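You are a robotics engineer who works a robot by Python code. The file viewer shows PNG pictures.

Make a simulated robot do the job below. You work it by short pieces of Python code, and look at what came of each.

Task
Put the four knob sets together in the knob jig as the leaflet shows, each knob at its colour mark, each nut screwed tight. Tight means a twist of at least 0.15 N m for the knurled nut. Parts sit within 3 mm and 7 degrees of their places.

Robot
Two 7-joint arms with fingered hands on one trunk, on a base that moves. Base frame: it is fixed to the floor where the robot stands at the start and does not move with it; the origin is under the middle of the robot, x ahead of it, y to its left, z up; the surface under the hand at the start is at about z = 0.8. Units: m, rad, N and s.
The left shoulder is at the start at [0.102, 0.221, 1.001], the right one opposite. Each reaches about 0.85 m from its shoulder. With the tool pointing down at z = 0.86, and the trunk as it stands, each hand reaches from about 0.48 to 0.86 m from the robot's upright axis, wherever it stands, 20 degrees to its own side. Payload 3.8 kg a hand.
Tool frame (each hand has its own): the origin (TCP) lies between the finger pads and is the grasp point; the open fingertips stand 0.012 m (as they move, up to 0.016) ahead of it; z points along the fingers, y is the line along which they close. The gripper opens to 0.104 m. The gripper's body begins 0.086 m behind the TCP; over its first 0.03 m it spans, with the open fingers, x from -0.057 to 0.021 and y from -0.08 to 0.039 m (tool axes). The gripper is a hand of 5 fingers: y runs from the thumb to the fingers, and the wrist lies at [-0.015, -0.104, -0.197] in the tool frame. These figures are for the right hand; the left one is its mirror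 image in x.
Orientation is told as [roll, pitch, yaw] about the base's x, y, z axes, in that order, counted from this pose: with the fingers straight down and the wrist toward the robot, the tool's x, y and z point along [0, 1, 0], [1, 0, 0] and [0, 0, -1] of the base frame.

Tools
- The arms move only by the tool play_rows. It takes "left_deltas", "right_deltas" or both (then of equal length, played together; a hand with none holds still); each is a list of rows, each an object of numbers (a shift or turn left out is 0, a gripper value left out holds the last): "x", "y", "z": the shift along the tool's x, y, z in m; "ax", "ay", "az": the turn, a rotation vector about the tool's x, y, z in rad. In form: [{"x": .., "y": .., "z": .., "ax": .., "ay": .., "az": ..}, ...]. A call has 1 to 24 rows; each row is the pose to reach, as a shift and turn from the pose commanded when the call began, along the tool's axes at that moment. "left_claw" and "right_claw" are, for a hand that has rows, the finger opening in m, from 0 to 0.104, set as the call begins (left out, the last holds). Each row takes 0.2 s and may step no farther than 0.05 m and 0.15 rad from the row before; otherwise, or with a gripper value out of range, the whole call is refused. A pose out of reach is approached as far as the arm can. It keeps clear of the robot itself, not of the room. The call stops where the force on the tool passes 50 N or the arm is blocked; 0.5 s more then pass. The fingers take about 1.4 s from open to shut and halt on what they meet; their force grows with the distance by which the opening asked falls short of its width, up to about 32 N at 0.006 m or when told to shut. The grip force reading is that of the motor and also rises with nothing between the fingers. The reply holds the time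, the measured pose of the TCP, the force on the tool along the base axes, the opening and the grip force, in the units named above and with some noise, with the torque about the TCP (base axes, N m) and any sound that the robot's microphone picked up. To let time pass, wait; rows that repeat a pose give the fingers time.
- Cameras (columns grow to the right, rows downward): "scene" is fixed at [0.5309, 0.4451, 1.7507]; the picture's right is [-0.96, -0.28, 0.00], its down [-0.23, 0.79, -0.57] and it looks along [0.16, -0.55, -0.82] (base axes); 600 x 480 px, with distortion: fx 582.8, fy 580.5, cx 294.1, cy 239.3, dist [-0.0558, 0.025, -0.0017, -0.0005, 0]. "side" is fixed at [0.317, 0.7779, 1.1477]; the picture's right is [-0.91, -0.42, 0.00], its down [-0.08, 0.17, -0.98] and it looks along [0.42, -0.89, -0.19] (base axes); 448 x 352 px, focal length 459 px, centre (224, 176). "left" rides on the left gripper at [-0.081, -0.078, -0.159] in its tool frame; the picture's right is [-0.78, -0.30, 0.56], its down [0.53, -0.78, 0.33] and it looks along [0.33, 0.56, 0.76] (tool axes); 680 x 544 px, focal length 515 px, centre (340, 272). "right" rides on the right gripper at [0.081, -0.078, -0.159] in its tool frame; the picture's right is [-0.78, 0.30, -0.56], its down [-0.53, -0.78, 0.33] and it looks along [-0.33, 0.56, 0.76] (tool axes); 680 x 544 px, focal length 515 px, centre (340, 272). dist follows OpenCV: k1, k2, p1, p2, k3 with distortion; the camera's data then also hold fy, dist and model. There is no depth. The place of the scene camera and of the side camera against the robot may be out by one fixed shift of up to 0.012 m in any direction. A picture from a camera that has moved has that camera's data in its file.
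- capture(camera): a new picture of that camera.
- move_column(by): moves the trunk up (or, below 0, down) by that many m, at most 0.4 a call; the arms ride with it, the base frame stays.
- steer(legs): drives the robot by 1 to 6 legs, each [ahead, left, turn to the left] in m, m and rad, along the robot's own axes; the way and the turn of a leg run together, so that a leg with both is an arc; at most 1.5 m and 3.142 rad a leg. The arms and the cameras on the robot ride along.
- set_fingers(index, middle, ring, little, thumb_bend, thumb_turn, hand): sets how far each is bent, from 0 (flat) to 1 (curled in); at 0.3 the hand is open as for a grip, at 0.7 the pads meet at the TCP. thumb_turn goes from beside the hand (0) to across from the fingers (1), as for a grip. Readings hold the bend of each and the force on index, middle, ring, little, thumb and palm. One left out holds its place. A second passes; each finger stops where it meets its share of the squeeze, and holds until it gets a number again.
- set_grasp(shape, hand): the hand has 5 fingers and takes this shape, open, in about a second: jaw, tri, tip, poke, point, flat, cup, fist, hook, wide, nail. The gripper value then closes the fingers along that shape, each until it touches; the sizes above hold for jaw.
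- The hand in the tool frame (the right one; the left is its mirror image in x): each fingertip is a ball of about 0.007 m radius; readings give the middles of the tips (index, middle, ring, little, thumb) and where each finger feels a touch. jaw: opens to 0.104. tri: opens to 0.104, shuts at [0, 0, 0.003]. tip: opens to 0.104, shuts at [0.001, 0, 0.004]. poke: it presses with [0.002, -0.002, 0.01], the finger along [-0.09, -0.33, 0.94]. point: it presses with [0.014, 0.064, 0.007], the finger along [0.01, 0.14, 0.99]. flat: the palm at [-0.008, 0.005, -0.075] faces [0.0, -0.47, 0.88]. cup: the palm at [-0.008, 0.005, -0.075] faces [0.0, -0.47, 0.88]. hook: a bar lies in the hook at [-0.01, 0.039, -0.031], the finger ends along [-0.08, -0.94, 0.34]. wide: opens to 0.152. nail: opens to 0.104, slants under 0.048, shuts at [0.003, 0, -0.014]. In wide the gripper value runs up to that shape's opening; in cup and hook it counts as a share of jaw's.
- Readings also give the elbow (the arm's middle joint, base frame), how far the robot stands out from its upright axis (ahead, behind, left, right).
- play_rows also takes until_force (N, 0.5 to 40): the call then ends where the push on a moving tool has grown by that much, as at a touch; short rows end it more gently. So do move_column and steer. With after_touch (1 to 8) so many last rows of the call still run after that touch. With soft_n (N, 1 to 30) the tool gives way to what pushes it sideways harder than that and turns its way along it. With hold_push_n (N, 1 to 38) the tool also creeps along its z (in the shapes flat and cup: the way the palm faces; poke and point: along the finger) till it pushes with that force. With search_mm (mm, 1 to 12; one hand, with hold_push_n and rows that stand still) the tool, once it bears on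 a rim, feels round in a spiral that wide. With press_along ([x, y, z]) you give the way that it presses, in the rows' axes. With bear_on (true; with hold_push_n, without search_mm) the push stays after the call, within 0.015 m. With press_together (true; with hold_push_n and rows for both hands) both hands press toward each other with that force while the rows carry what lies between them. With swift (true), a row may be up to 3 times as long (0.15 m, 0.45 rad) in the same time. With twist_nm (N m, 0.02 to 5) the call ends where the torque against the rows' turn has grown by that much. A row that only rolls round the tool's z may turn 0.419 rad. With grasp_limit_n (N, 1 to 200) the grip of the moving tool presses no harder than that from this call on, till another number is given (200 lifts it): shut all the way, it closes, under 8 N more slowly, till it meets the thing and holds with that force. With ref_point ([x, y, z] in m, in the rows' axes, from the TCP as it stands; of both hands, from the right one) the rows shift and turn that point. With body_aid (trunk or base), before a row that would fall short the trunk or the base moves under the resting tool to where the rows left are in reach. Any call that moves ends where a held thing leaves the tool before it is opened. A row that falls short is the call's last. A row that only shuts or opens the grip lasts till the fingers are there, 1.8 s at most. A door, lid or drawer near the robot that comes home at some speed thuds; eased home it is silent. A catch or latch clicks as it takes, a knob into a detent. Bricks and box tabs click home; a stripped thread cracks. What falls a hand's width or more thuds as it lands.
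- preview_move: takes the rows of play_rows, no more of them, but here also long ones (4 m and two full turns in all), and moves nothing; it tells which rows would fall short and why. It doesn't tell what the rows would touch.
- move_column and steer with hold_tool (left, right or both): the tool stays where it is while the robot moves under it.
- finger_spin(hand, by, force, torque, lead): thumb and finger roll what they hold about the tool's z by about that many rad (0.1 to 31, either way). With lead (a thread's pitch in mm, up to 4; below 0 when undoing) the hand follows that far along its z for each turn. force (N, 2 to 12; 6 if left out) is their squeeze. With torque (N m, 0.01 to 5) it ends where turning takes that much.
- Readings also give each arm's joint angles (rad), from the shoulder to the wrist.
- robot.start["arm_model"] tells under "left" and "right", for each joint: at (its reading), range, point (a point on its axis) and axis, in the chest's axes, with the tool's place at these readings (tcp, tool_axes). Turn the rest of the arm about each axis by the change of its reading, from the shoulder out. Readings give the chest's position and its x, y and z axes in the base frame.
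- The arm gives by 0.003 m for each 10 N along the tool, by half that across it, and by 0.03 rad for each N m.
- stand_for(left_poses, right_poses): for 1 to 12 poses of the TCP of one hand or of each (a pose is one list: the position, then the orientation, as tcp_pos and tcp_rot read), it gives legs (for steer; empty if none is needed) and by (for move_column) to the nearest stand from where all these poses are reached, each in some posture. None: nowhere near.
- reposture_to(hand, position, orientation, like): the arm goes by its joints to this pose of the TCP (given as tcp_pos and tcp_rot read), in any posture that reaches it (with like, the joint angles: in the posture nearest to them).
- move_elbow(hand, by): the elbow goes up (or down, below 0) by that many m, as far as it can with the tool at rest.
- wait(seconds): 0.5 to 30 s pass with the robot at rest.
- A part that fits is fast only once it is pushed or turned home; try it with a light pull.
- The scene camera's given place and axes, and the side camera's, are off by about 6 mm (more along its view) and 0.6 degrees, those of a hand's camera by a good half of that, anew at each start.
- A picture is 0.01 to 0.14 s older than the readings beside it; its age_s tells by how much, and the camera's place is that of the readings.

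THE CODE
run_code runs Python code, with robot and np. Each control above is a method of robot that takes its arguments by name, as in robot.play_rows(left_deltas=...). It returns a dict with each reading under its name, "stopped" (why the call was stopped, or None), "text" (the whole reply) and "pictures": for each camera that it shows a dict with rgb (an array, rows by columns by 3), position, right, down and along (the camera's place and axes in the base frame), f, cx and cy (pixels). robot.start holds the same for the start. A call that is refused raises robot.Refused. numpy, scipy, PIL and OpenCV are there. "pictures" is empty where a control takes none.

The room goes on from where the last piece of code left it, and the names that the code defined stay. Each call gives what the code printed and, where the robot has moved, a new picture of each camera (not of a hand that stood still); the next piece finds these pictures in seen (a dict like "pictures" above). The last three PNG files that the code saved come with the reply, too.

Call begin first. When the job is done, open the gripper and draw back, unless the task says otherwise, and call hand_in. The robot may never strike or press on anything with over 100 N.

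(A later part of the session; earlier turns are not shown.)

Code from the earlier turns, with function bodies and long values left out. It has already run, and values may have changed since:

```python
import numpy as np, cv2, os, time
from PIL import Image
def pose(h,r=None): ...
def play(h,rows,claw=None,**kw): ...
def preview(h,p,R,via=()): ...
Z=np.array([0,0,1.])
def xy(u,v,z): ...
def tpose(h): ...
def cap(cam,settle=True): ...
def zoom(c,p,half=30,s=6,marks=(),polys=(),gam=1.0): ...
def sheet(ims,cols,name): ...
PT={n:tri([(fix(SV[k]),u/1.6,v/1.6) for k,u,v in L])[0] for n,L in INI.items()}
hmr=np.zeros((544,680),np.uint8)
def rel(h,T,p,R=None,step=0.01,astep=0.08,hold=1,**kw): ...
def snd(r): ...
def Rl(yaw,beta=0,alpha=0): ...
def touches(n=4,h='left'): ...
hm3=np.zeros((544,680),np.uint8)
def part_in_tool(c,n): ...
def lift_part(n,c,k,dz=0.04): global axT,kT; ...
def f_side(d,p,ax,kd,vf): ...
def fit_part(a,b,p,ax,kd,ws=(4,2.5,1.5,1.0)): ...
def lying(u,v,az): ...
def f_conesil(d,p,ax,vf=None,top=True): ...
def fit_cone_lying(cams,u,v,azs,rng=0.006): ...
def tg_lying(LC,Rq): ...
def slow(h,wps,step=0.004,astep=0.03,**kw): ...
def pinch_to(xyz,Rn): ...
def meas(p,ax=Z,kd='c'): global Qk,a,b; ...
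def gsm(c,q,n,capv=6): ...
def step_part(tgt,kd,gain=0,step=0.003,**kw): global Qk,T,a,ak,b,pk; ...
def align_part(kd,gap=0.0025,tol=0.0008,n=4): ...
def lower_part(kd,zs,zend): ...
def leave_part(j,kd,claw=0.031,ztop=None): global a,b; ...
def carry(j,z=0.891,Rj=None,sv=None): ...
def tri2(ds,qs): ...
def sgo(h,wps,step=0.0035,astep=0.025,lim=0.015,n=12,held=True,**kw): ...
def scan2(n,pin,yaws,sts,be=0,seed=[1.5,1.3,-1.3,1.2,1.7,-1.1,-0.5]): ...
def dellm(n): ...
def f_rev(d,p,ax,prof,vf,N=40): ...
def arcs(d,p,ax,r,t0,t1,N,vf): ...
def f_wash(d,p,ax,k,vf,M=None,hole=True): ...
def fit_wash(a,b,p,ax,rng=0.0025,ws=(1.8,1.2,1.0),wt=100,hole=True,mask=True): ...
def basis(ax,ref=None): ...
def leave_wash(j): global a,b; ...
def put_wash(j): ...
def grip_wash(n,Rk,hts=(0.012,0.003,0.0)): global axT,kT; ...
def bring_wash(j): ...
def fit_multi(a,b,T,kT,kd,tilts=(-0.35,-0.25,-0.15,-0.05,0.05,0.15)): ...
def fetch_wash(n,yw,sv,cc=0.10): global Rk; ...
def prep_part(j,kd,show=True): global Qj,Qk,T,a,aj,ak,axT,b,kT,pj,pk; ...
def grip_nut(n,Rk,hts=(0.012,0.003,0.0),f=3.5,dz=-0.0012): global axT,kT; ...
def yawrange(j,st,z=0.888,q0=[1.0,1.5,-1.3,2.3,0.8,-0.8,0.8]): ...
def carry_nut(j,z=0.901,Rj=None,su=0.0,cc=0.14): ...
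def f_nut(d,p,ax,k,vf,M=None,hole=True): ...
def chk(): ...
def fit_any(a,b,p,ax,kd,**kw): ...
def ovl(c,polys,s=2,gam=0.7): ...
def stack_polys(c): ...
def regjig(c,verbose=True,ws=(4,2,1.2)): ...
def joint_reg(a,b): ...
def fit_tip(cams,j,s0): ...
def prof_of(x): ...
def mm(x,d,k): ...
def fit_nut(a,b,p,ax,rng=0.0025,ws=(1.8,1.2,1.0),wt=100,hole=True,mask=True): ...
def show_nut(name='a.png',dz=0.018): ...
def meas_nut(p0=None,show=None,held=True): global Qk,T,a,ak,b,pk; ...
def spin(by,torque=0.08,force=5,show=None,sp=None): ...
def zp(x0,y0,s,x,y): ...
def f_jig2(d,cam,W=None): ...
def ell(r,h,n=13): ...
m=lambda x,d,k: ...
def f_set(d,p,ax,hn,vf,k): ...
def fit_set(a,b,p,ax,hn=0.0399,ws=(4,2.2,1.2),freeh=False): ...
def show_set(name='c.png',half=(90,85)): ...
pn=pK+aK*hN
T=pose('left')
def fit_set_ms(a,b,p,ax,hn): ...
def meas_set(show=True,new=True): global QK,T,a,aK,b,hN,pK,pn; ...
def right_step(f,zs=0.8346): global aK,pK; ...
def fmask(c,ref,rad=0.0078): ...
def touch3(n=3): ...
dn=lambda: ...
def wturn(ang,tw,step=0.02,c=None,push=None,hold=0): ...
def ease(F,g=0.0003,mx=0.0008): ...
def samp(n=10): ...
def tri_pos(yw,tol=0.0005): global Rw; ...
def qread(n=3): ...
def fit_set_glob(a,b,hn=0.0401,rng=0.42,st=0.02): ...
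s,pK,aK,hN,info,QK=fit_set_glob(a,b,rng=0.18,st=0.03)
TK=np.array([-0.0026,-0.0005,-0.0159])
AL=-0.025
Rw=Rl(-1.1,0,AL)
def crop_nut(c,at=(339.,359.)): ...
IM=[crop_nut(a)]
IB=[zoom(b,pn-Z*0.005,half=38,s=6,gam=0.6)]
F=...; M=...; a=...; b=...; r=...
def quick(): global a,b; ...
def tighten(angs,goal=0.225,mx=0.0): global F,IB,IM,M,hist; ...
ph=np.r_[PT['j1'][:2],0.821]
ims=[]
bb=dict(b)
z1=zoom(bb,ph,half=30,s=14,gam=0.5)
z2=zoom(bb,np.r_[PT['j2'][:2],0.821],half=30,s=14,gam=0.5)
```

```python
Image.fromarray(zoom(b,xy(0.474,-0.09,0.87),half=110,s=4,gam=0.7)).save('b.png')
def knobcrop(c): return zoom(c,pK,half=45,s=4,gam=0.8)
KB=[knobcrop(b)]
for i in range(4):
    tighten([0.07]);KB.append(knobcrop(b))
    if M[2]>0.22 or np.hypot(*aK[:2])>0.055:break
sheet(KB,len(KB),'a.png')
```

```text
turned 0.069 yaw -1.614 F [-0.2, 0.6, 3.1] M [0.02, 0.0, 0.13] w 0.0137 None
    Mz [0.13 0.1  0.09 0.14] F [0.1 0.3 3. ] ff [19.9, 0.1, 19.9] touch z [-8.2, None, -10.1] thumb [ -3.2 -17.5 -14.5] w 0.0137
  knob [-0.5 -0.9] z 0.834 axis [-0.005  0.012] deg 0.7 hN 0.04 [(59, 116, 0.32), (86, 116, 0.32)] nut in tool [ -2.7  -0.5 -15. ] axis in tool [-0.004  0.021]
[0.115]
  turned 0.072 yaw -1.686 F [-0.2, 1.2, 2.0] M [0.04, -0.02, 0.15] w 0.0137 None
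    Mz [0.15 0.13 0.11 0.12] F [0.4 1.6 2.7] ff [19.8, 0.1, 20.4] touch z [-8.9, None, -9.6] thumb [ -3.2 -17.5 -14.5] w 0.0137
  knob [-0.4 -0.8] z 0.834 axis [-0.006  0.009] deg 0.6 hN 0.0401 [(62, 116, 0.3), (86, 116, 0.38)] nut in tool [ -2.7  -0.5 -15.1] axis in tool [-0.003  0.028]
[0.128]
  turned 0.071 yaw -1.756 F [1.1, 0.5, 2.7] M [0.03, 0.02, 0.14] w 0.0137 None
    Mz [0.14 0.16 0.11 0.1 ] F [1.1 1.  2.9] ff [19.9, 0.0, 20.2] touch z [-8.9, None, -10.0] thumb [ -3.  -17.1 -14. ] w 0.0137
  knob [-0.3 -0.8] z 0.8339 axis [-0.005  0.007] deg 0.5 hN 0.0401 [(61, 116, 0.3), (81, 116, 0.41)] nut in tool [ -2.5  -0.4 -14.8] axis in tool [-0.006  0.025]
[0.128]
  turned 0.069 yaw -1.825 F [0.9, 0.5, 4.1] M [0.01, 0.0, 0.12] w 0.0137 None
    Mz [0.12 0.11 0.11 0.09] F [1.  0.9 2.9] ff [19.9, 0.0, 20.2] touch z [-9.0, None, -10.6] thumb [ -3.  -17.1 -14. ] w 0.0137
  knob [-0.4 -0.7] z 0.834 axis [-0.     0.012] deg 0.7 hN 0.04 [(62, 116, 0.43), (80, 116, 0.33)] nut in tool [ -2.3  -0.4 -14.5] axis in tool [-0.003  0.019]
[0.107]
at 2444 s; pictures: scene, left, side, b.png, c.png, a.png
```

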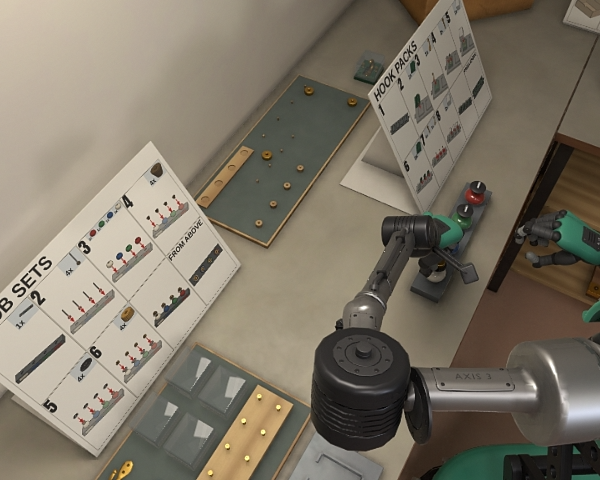

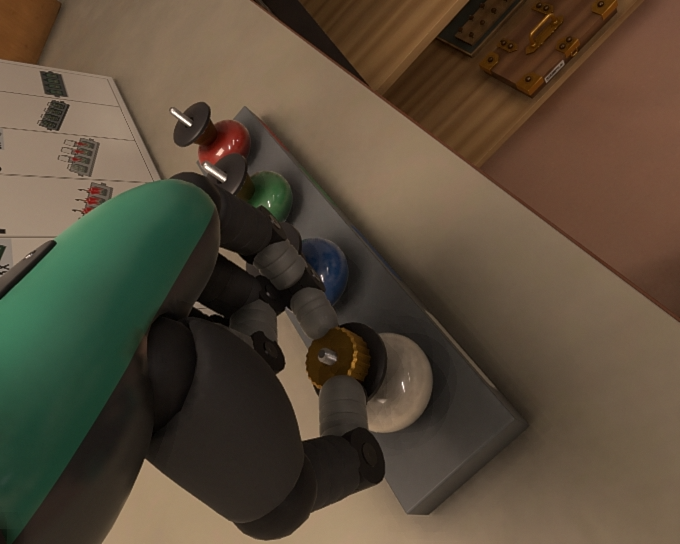

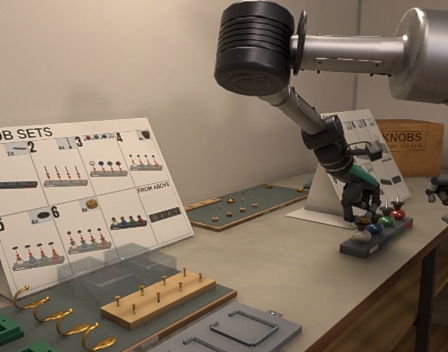

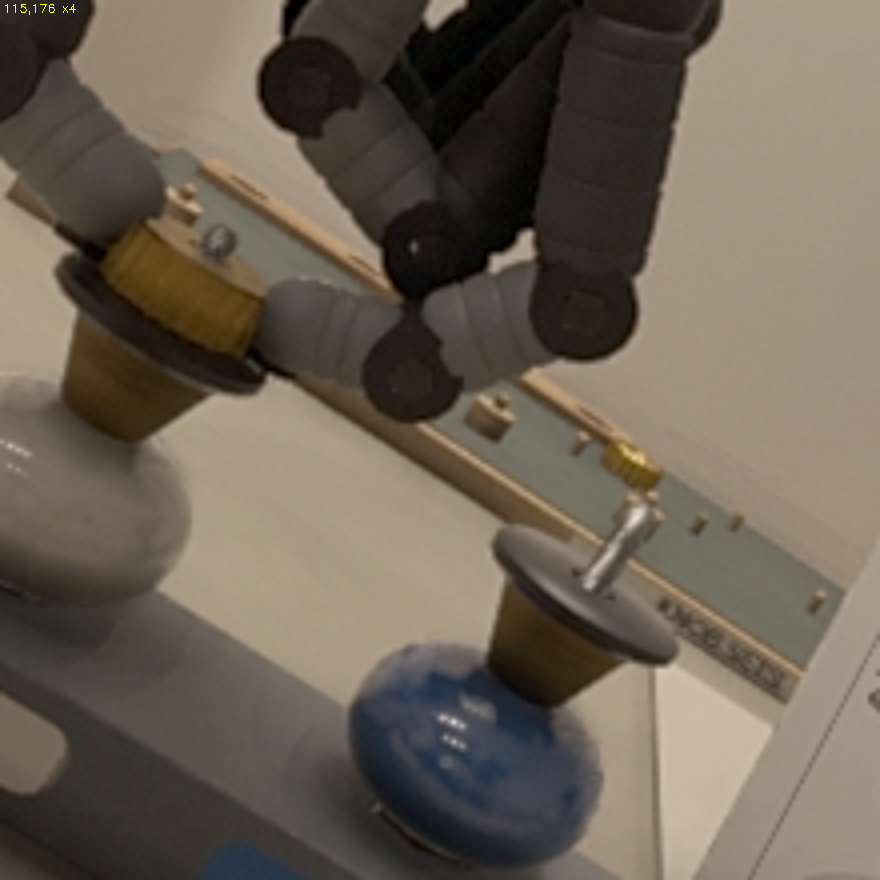

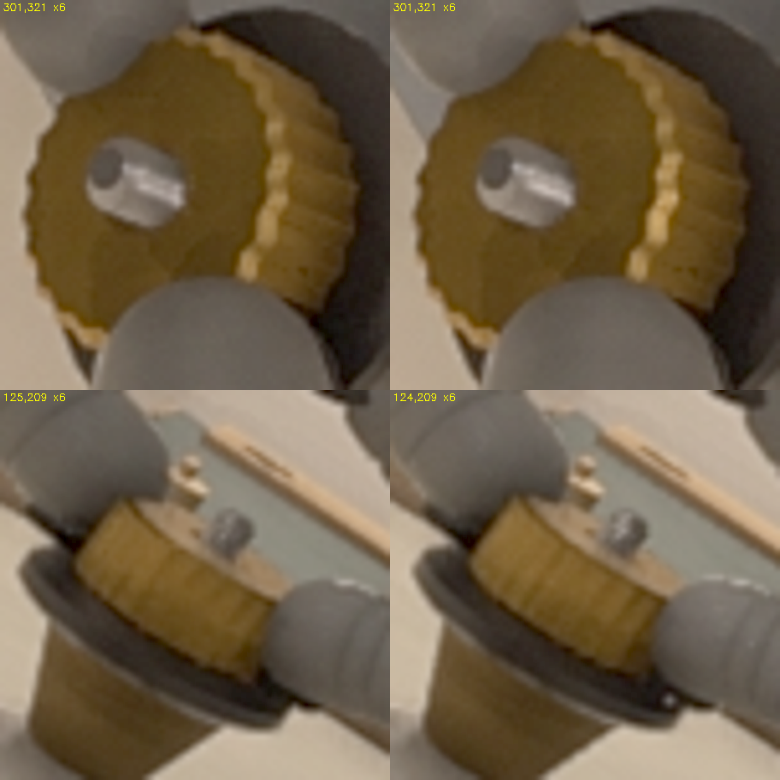

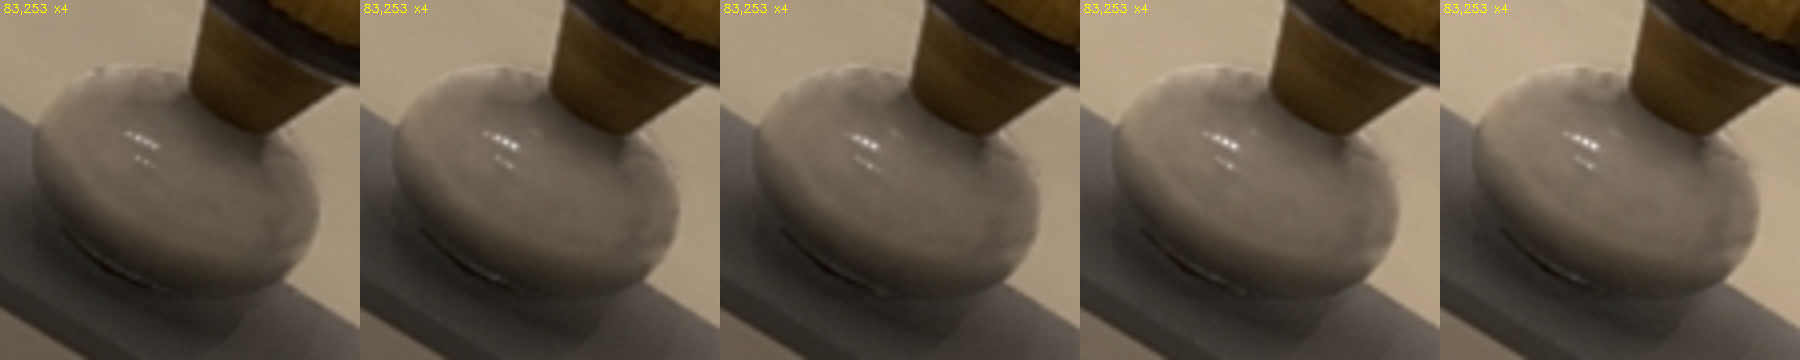

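```python
tighten([0.12,0.12,0.12,0.12],mx=0.11)
```

```text
turned 0.122 yaw -1.947 F [0.3, 1.1, 4.1] M [0.04, -0.04, 0.17] w 0.0137 None
    Mz [0.17 0.12 0.12 0.13] F [0.  0.9 3.5] ff [20.1, 0.0, 20.5] touch z [-9.3, None, -9.9] thumb [ -3.  -17.1 -14. ] w 0.0137
  knob [-0.3 -0.9] z 0.834 axis [-0.006  0.012] deg 0.8 hN 0.04 [(58, 116, 0.28), (75, 116, 0.25)] nut in tool [ -2.8  -0.7 -15.3] axis in tool [-0.007  0.023]
  turned 0.115 yaw -2.062 F [0.7, 1.5, 3.1] M [0.0, -0.02, 0.16] w 0.0137 None
    Mz [0.16 0.15 0.14 0.14] F [0.8 1.  3.3] ff [19.9, 0.1, 21.3] touch z [-8.5, None, -10.2] thumb [ -3.  -17.1 -14. ] w 0.0137
  knob [ 0.  -0.7] z 0.8339 axis [-0.008  0.01 ] deg 0.7 hN 0.04 [(66, 116, 0.3), (69, 116, 0.31)] nut in tool [ -2.8  -0.3 -14.9] axis in tool [-0.008  0.028]
  turned 0.123 yaw -2.186 F [1.5, 1.5, 2.7] M [0.03, -0.01, 0.16] w 0.0136 None
    Mz [0.16 0.17 0.16 0.13] F [1.  1.9 3.1] ff [19.4, 0.0, 20.3] touch z [-8.8, None, -10.2] thumb [ -3.  -17.1 -14. ] w 0.0136
  knob [ 0.2 -0.8] z 0.8335 axis [-0.008  0.007] deg 0.6 hN 0.0404 [(70, 116, 0.38), (71, 116, 0.5)] nut in tool [ -3.4  -0.7 -15.9] axis in tool [-0.006  0.03 ]
  turned 0.112 yaw -2.3 F [-0.1, 1.3, 2.9] M [0.01, 0.0, 0.14] w 0.0136 None
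    Mz [0.14 0.14 0.13 0.16] F [-0.3  0.8  3.4] ff [20.5, 0.0, 19.9] touch z [-9.4, None, -9.8] thumb [ -3.  -17.1 -14. ] w 0.0136
  knob [-0.4 -0.9] z 0.8339 axis [-0.003  0.014] deg 0.8 hN 0.0402 [(59, 116, 0.33), (70, 116, 0.38)] nut in tool [ -3.1  -0.5 -15.4] axis in tool [-0.008  0.023]
[0.135, 0.148, 0.155, 0.143]
at 2452 s; pictures: scene, left, side, c.png
```

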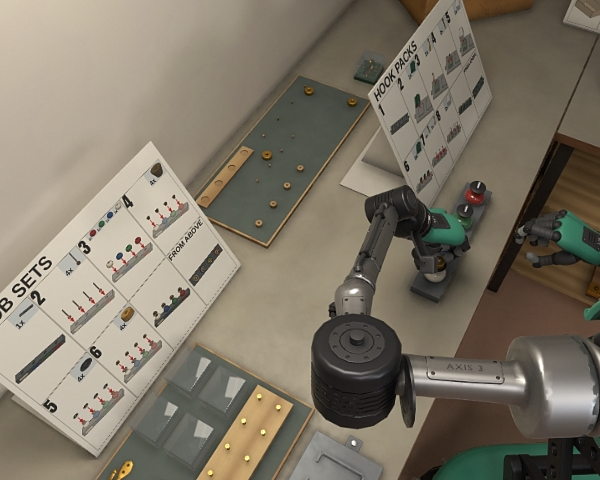

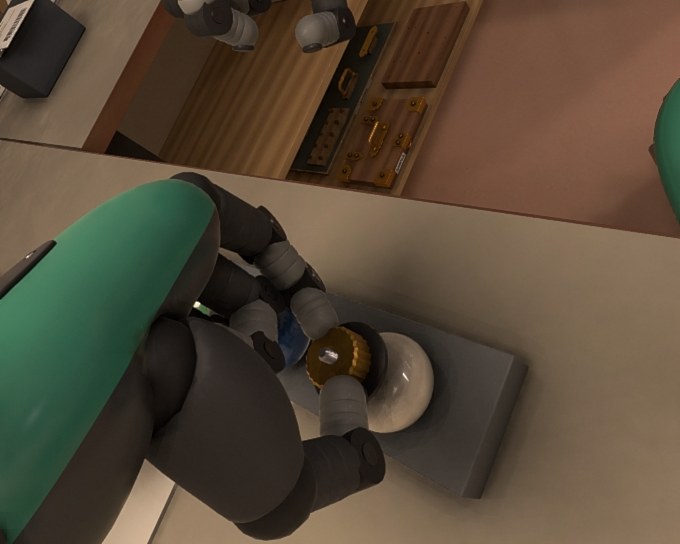

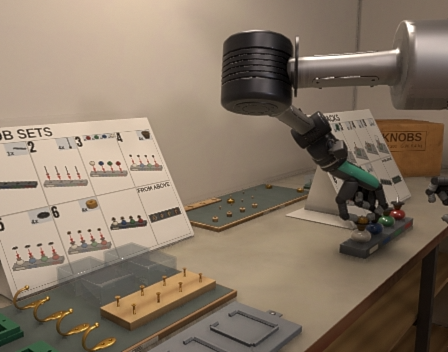

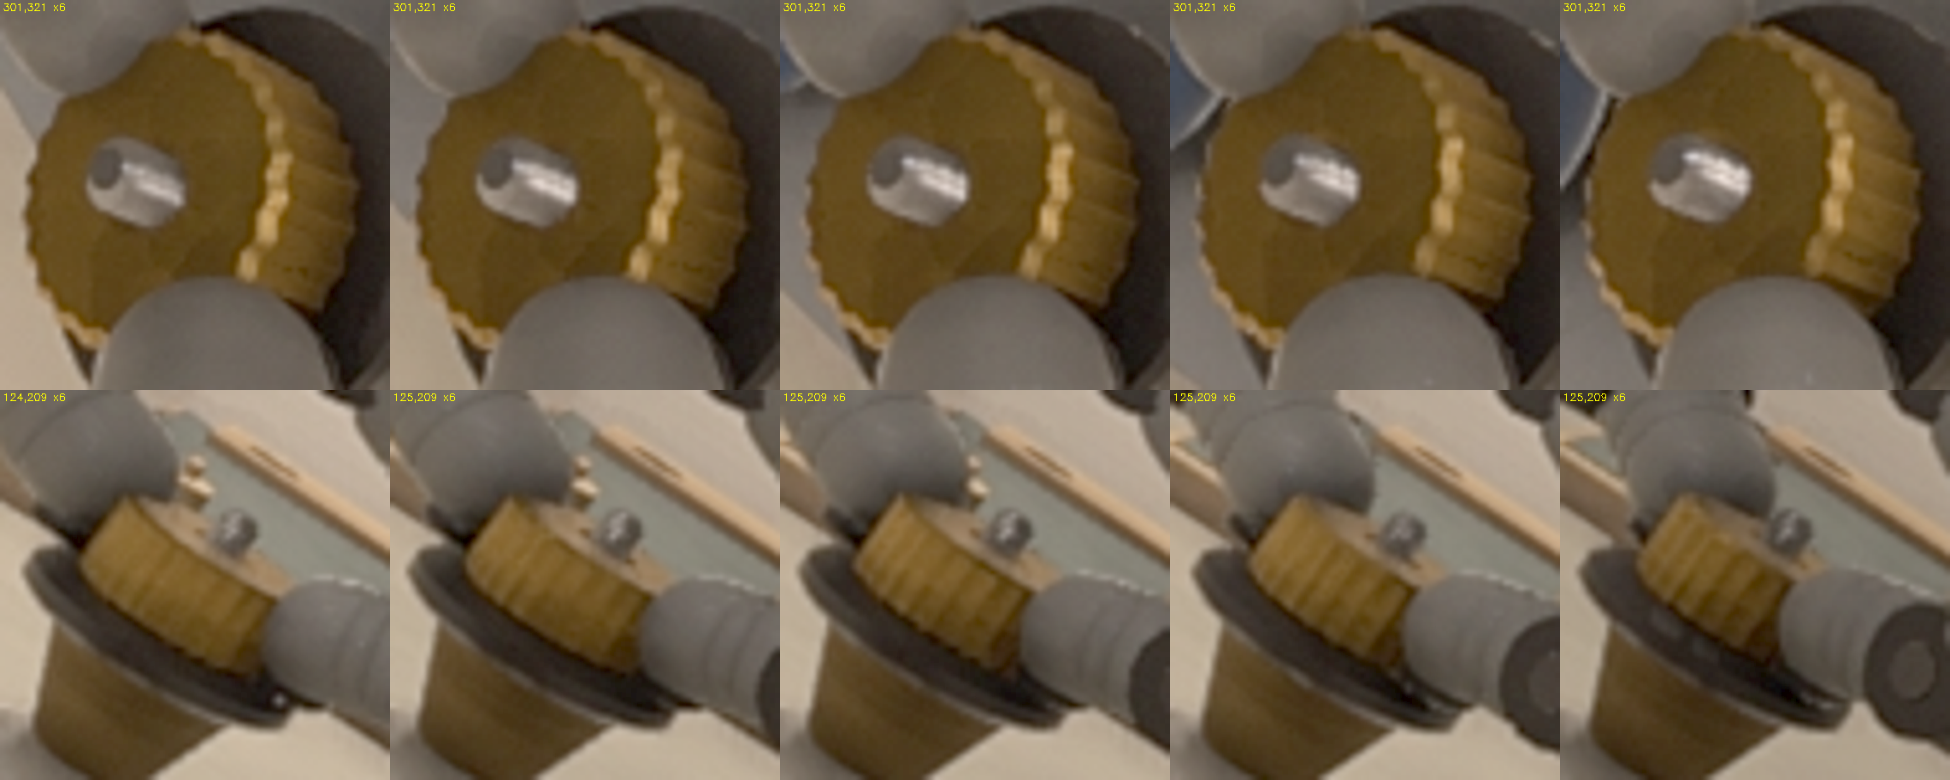

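```python
print(preview('left',pose('left')[0],Rl(-2.95,0,AL))[:60])
tighten([0.15,0.15,0.15,0.15],mx=0.14)
```

```text
every row is in reach
left fingertips at the last pose, as n
  turned 0.149 yaw -2.451 F [-0.7, 1.8, 0.8] M [-0.04, -0.04, 0.14] w 0.0136 None
    Mz [0.14 0.18 0.14 0.16] F [-0.2  1.7  0.3] ff [19.9, 0.0, 19.3] touch z [-9.1, None, -9.6] thumb [ -3.  -17.1 -14. ] w 0.0136
  knob [-0.1 -0.4] z 0.8341 axis [0.002 0.003] deg 0.2 hN 0.04 [(62, 116, 0.35), (53, 116, 0.37)] nut in tool [ -3.6  -0.9 -16.1] axis in tool [-0.001  0.03 ]
  turned 0.152 yaw -2.605 F [1.9, -2.0, 3.4] M [-0.01, -0.04, 0.17] w 0.0136 None
    Mz [0.17 0.18 0.18 0.14] F [ 2.3 -1.   3.2] ff [19.8, 0.0, 20.7] touch z [-8.6, None, -10.0] thumb [ -3.  -17.1 -14. ] w 0.0136
  knob [-0.4 -1. ] z 0.8342 axis [-0.007  0.02 ] deg 1.2 hN 0.0401 [(59, 116, 0.26), (48, 116, 0.32)] nut in tool [ -4.2  -1.3 -16.9] axis in tool [-0.022  0.028]
  turned 0.149 yaw -2.756 F [1.5, 0.5, 1.5] M [0.02, -0.02, 0.2] w 0.0135 None
    Mz [0.2  0.12 0.15 0.14] F [2.5 1.2 0.9] ff [19.4, 0.0, 20.9] touch z [-10.3, None, -10.7] thumb [ -3.  -17.1 -14. ] w 0.0135
  knob [-0.3 -0.9] z 0.8341 axis [-0.008  0.016] deg 1.0 hN 0.0402 [(63, 116, 0.41), (65, 116, 0.4)] nut in tool [ -3.8  -0.5 -15.9] axis in tool [-0.015  0.032]
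  turned -6.136 yaw 3.38 F [1.0, -0.6, 3.0] M [0.0, -0.01, 0.21] w 0.0135 None
    Mz [0.21 0.15 0.18 0.18] F [ 0.8 -0.7  3. ] ff [20.6, 0.0, 20.2] touch z [-10.0, None, -10.6] thumb [ -3.  -17.1 -14. ] w 0.0135
  knob [ 0.2 -0.7] z 0.8342 axis [-0.017  0.014] deg 1.3 hN 0.0399 [(59, 116, 0.3), (64, 116, 0.44)] nut in tool [ -3.9  -0.2 -15.5] axis in tool [-0.012  0.045]
[0.155, 0.168, 0.152, 0.18]
at 2461 s; pictures: scene, left, side, c.png
```

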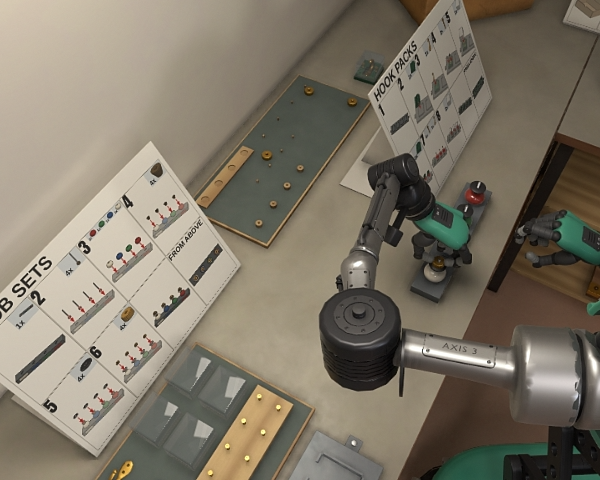

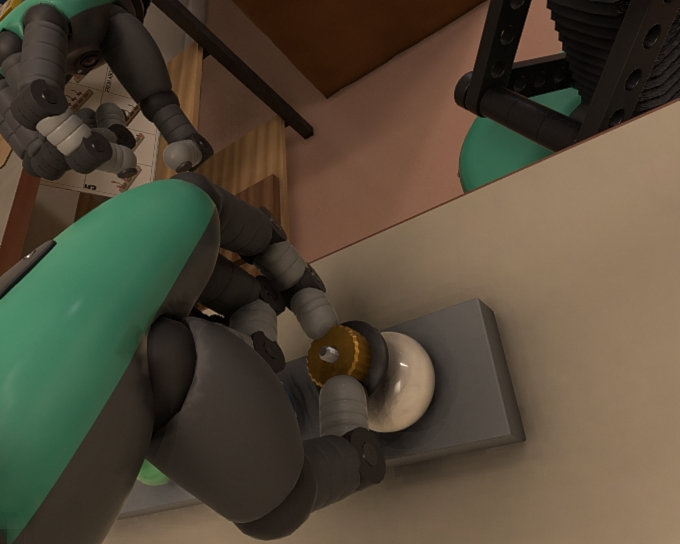

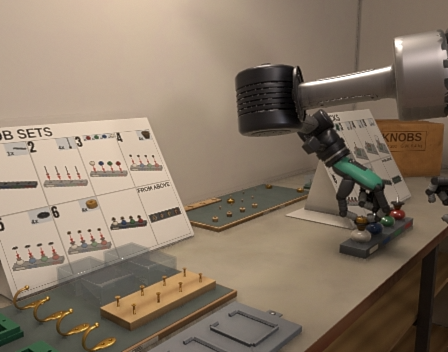

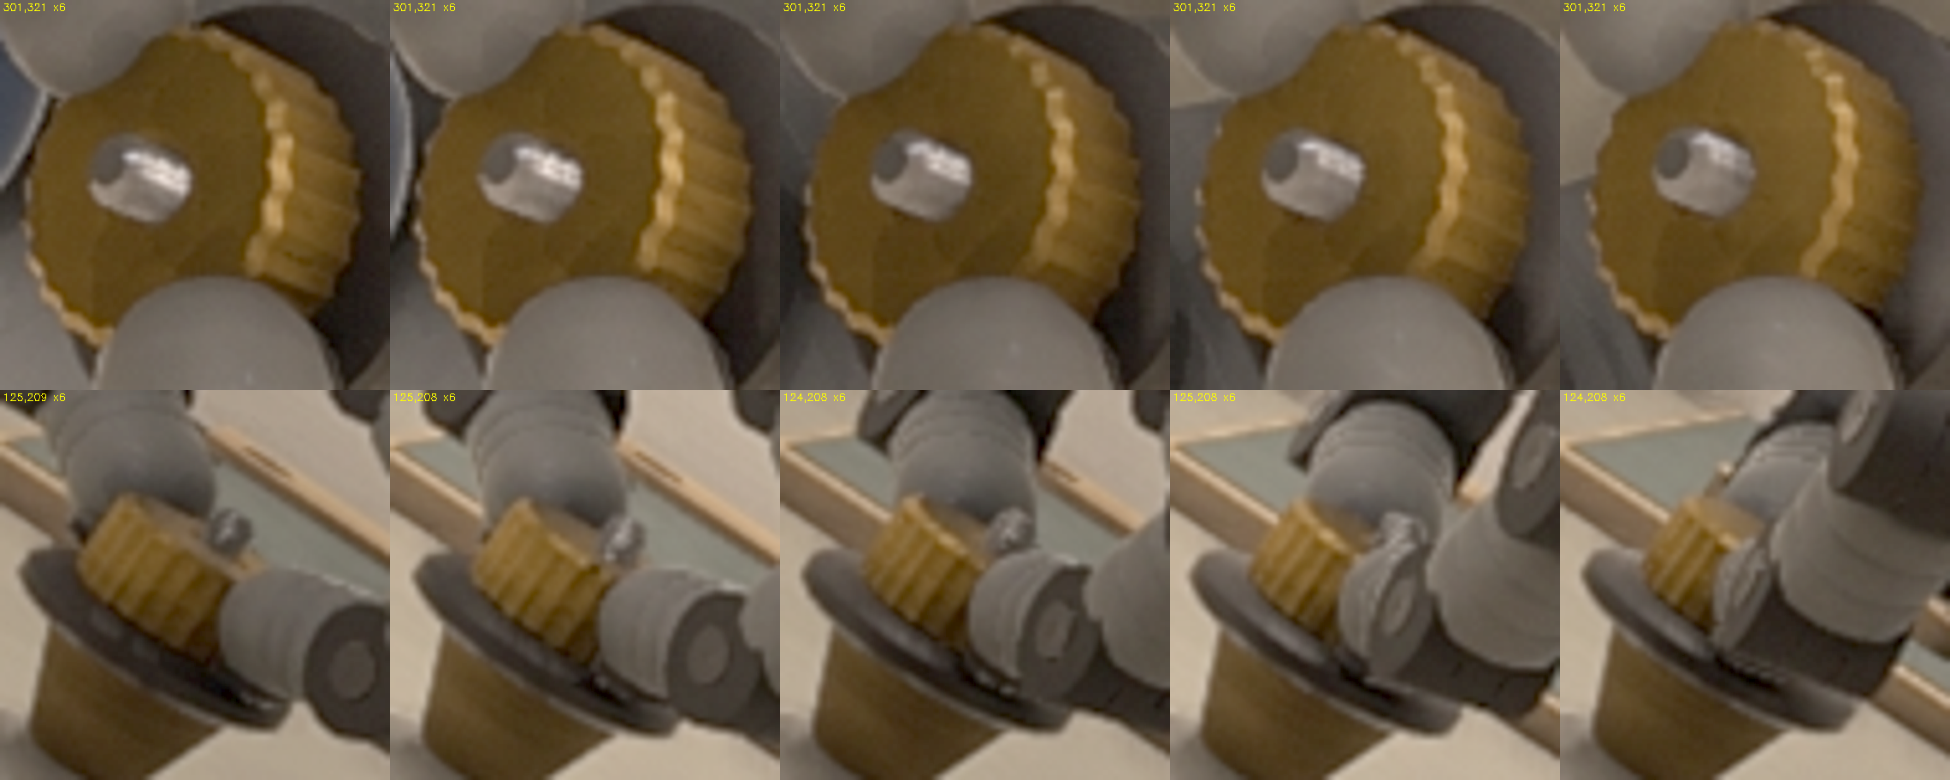

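```python
def mz(n=10):
    M=[];F=[]
    for i in range(n):
        r=play('left',[{}]);M.append(r['left_moment']);F.append(r['left_force'])
    M=np.array(M);print('  Mz mean',round(M[:,2].mean(),3),'+-',round(M[:,2].std()/np.sqrt(n),3),'F',np.round(np.mean(F,0),1));return M[:,2].mean()
def release():
    k0=T[1].T@(pn-T[0]);wturn(-0.05,None,c=k0+np.array([0,0,0.004]),step=0.025)
    r=play('left',[{}]*2,claw=0,grasp_limit_n=6)
    r=play('left',[{}]*3,claw=0.031);snd(r);meas_set(False)
m1=mz(8);release();m0=mz(12);show_set()
```

```text
Mz mean 0.162 +- 0.004 F [ 0.4 -0.6  2.7]
  turned 6.237 yaw -2.859 F [0.6, 0.7, 0.8] M [0.0, -0.01, 0.08] w 0.0135 None
  knob [ 0.1 -0.6] z 0.8341 axis [-0.014  0.01 ] deg 1.0 hN 0.0401 [(78, 116, 0.46), (63, 116, 0.41)] nut in tool [ -3.7  -0.4 -16.2] axis in tool [-0.015  0.044]
  Mz mean 0.009 +- 0.004 F [-0.1  0.1  0.2]
at 2470 s; pictures: scene, left, side, c.png
```

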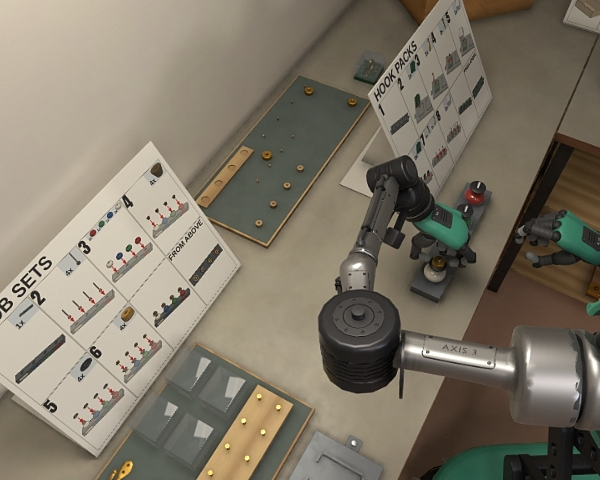

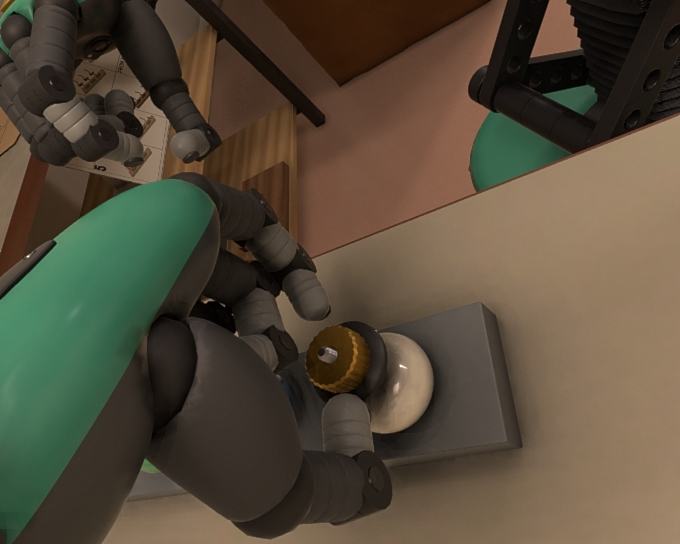

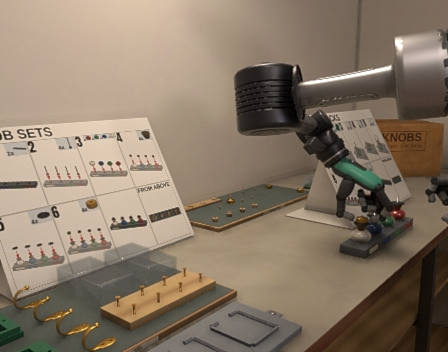

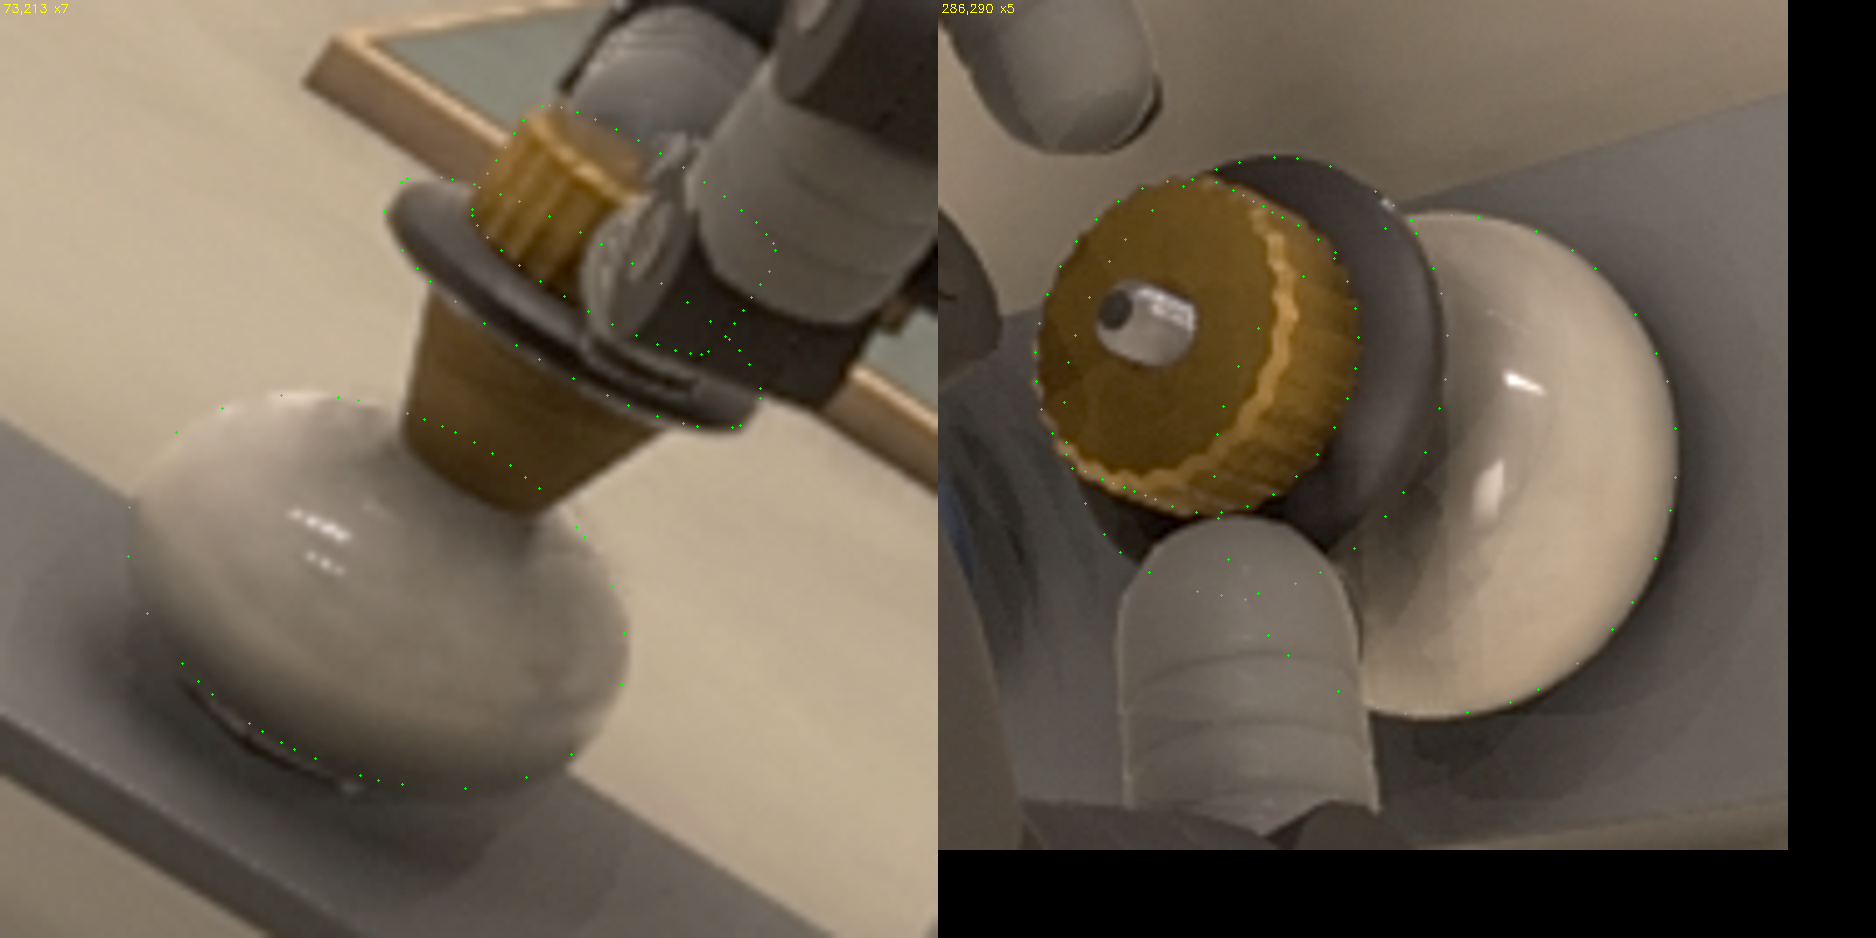

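```python
def yawof(h='left'):
    y=tpose(h)[1];return y-2*np.pi if y>1.5 else y
def tri_pos(yw,tol=0.0006):
    global Rw
    Rw=Rl(yw,0,AL)
    if abs(yawof()-yw)>0.1:
        T0=T
        r=rel('left',T0,pn-T0[1]@TK+Z*0.004,step=0.001,hold=0,until_force=2)
        r=rel('left',pose('left'),pn-Rw@TK+Z*0.004,Rw,step=0.002,astep=0.1);meas_set(False)
    for i in range(4):
        r=rel('left',T,pn-Rw@TK,Rw,step=0.001,astep=0.02,until_force=1.5);meas_set(False)
        if np.abs(T[1].T@(pn-T[0])-TK).max()<tol:break
def wturn(ang,tw,step=0.02,c=None,push=None,hold=0):
    """clockwise turn about the vertical through the tool point c"""
    p0,Ra=pose('left');c=TK if c is None else c;n=int(np.ceil(abs(ang)/step));assert n+hold<=24
    w=Ra.T@-Z;rows=[dict(zip(('ax','ay','az'),map(float,w*ang*(k+1)/n))) for k in range(n)];rows+=[rows[-1]]*hold
    kw=dict(ref_point=[float(x) for x in c])
    if tw: kw['twist_nm']=tw
    if push: kw.update(hold_push_n=push,press_along=w.tolist())
    y0=yawof();r=play('left',rows,**kw);snd(r)
    print('  turned',round(y0-yawof(),3),'yaw',round(yawof(),3),'F',r['left_force'],'M',r['left_moment'],'w',r['left_width'],r['stopped']);return r
def nail_grip(f=22):
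    r=play('left',[{}]*3,claw=0,grasp_limit_n=6);snd(r)
    r=play('left',[{}]*2,claw=0,grasp_limit_n=12);snd(r)
    r=play('left',[{}]*2,claw=0,grasp_limit_n=f);snd(r)
    m_,F=touches(2);meas_set(False);return F
TK=np.array([-0.0028,-0.0004,-0.0158])
tri_pos(-1.0)
F=nail_grip(22)
if F[2]<4 and np.hypot(*aK[:2])<0.04: tighten([0.14,0.1,0.12,0.15],goal=0.235)
```

```text
knob [-0.5 -1. ] z 0.8342 axis [-0.006  0.013] deg 0.8 hN 0.0398 [(80, 116, 0.23), (101, 116, 0.38)] nut in tool [ -4.5   1.  -11. ] axis in tool [0.007 0.011]
  knob [-0.5 -1. ] z 0.8342 axis [-0.008  0.012] deg 0.8 hN 0.0398 [(76, 116, 0.29), (103, 116, 0.41)] nut in tool [ -2.4  -0.7 -16. ] axis in tool [-0.004  0.011]
  touch [[-2.3, 10.5, -10.4], [-0.6, -10.0, -9.1]] ff 20.4 21.8 w 0.0145 tips [[-3.2, 13.6, -12.6], [-3.0, -17.7, -15.0]] F [-0.22  1.1   1.69] z 0.8583
  knob [-0.4 -1.1] z 0.8341 axis [-0.008  0.003] deg 0.5 hN 0.04 [(65, 116, 0.25), (74, 116, 0.33)] nut in tool [ -2.9  -0.1 -15.7] axis in tool [-0.01   0.017]
  turned 0.13 yaw -1.133 F [0.8, 0.9, 0.8] M [0.0, -0.05, 0.08] w 0.0138 None
    Mz [0.08 0.1  0.1  0.12] F [0.7 0.3 1.1] ff [20.4, 0.0, 20.9] touch z [-9.0, None, -8.6] thumb [ -4.2 -16.9 -15. ] w 0.0137
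  knob [-0.8 -1.2] z 0.8343 axis [-0.021  0.006] deg 1.3 hN 0.0397 [(62, 116, 0.19), (76, 116, 0.51)] nut in tool [ -3.5  -0.4 -15.5] axis in tool [-0.02   0.011]
  turned 0.098 yaw -1.233 F [0.6, 2.2, 0.5] M [0.04, -0.02, 0.14] w 0.0137 None
    Mz [0.14 0.13 0.14 0.11] F [0.2 2.3 1. ] ff [20.0, 0.1, 22.2] touch z [-10.2, None, -9.4] thumb [ -4.1 -17.  -14.7] w 0.0137
  knob [-0.6 -1.3] z 0.834 axis [-0.008  0.001] deg 0.4 hN 0.0401 [(66, 116, 0.32), (78, 116, 0.42)] nut in tool [ -3.5  -0.  -15.5] axis in tool [-0.012  0.022]
  turned 0.119 yaw -1.353 F [0.1, 0.1, 0.5] M [0.03, -0.01, 0.22] w 0.0137 None
    Mz [0.22 0.21 0.19 0.15] F [-0.6  0.2  0.4] ff [21.1, 0.0, 20.1] touch z [-8.4, None, -9.0] thumb [ -4.1 -17.  -14.7] w 0.0137
  knob [-0.6 -0.9] z 0.8341 axis [-0.005  0.008] deg 0.5 hN 0.04 [(68, 116, 0.31), (83, 116, 0.38)] nut in tool [ -3.6  -0.  -15.4] axis in tool [-0.008  0.019]
  turned 0.152 yaw -1.505 F [0.4, 2.8, 0.4] M [-0.02, 0.01, 0.22] w 0.0138 None
    Mz [0.22 0.2  0.21 0.25] F [0.5 2.4 1. ] ff [21.8, 0.0, 22.5] touch z [-9.0, None, -10.1] thumb [ -3.2 -17.6 -13.5] w 0.0137
  knob [-0.7 -1.1] z 0.8341 axis [-0.005  0.014] deg 0.9 hN 0.04 [(67, 116, 0.3), (83, 116, 0.33)] nut in tool [ -3.4  -0.5 -15.6] axis in tool [-0.006  0.009]
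[0.1, 0.13, 0.193, 0.22]
at 2492 s; pictures: scene, left, side, c.png
```

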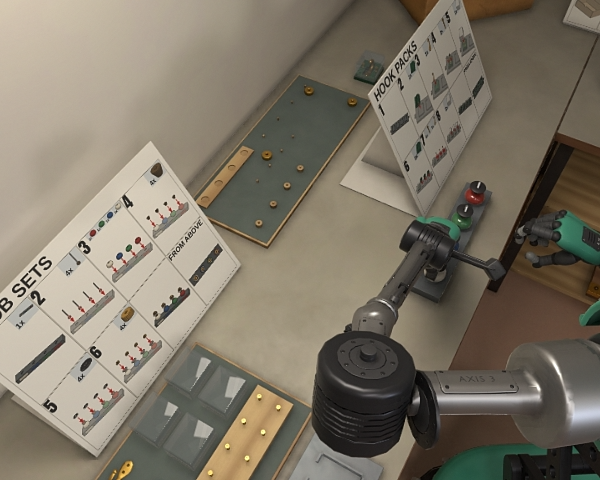

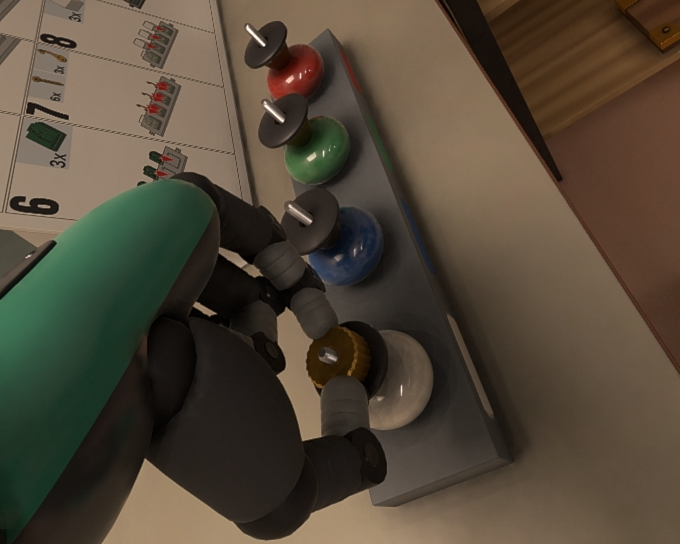

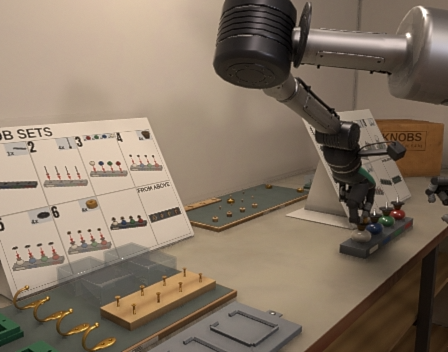

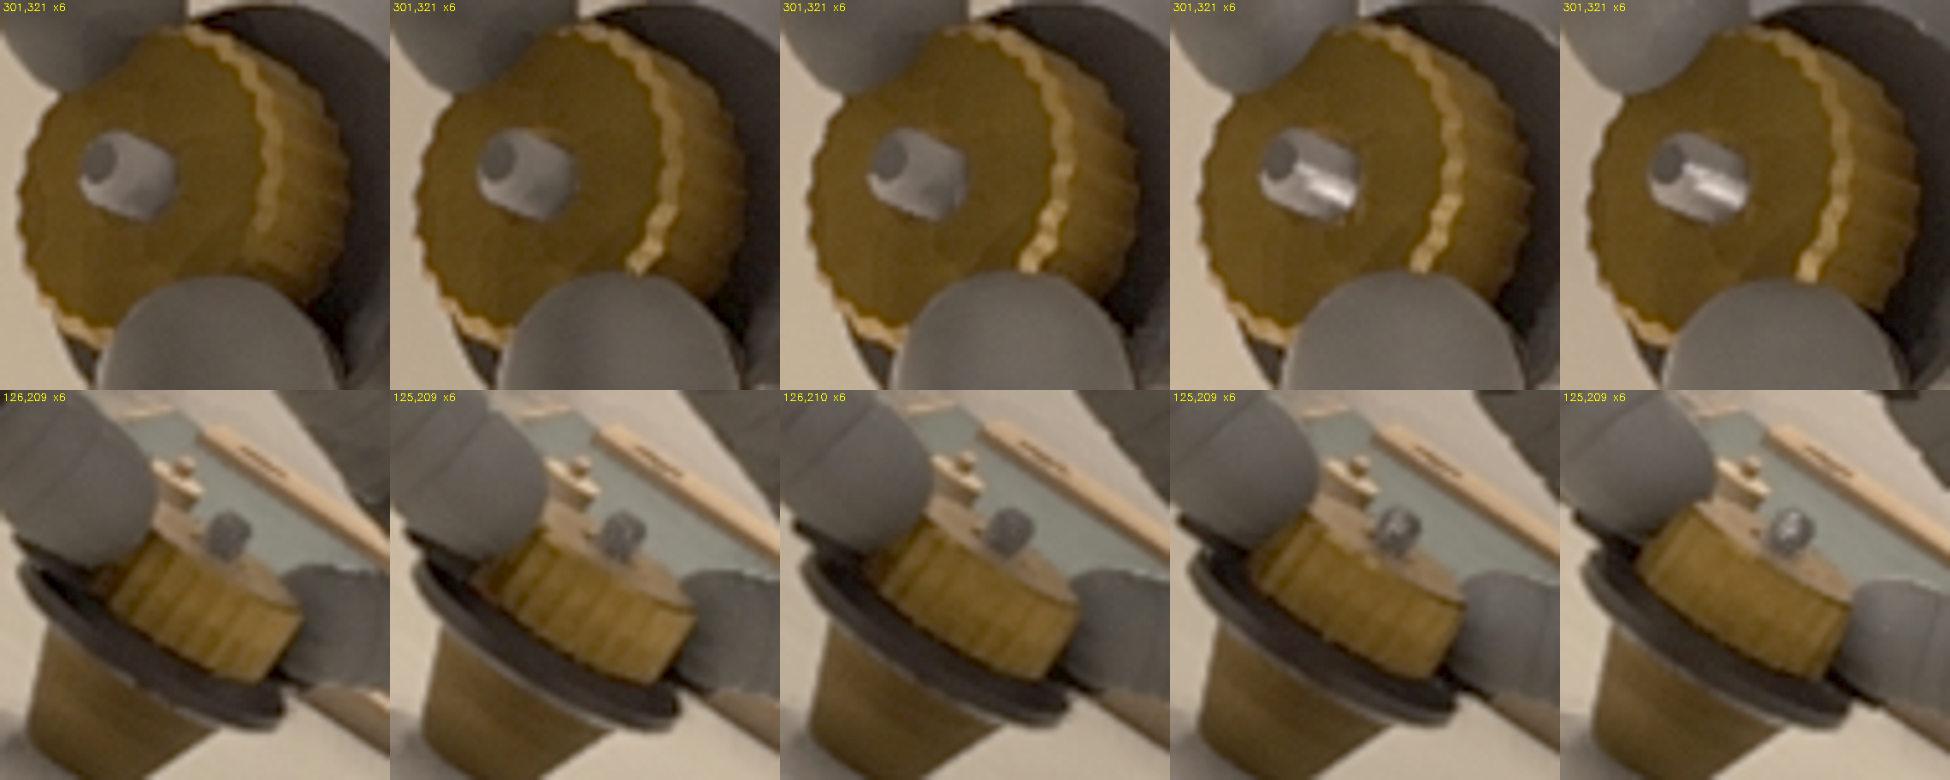

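```python
m1=mz(6)
tighten([0.1],goal=0.235,mx=0.2)
m2=mz(6)
release();m0=mz(10);print('net',m1-m0,m2-m0)
```

```text
Mz mean 0.192 +- 0.014 F [-0.9  2.9  0.8]
  turned 0.097 yaw -1.603 F [-1.4, 1.8, 0.2] M [-0.01, 0.04, 0.19] w 0.014 None
    Mz [0.19 0.21 0.19 0.18] F [-1.6  1.3  0.5] ff [22.7, 0.1, 21.8] touch z [-9.2, None, -10.4] thumb [ -1.6 -16.7 -14.8] w 0.014
  knob [-0.7 -1.1] z 0.834 axis [-0.001  0.016] deg 0.9 hN 0.0401 [(64, 116, 0.24), (77, 116, 0.28)] nut in tool [ -3.1  -0.3 -15.3] axis in tool [-0.002  0.009]
[0.193]
  Mz mean 0.155 +- 0.012 F [-1.5  0.3  0.7]
  turned -0.05 yaw -1.554 F [0.5, 1.8, 0.3] M [0.01, -0.03, 0.17] w 0.014 None
  knob [-0.8 -0.8] z 0.8341 axis [-0.001  0.013] deg 0.7 hN 0.0399 [(80, 116, 0.29), (98, 116, 0.44)] nut in tool [ -2.7  -1.1 -15.6] axis in tool [-0.001  0.013]
  Mz mean -0.005 +- 0.005 F [ 0.1 -0.1 -0. ]
net 0.19666666666666666 0.16
at 2505 s; pictures: scene, left, side, c.png
```

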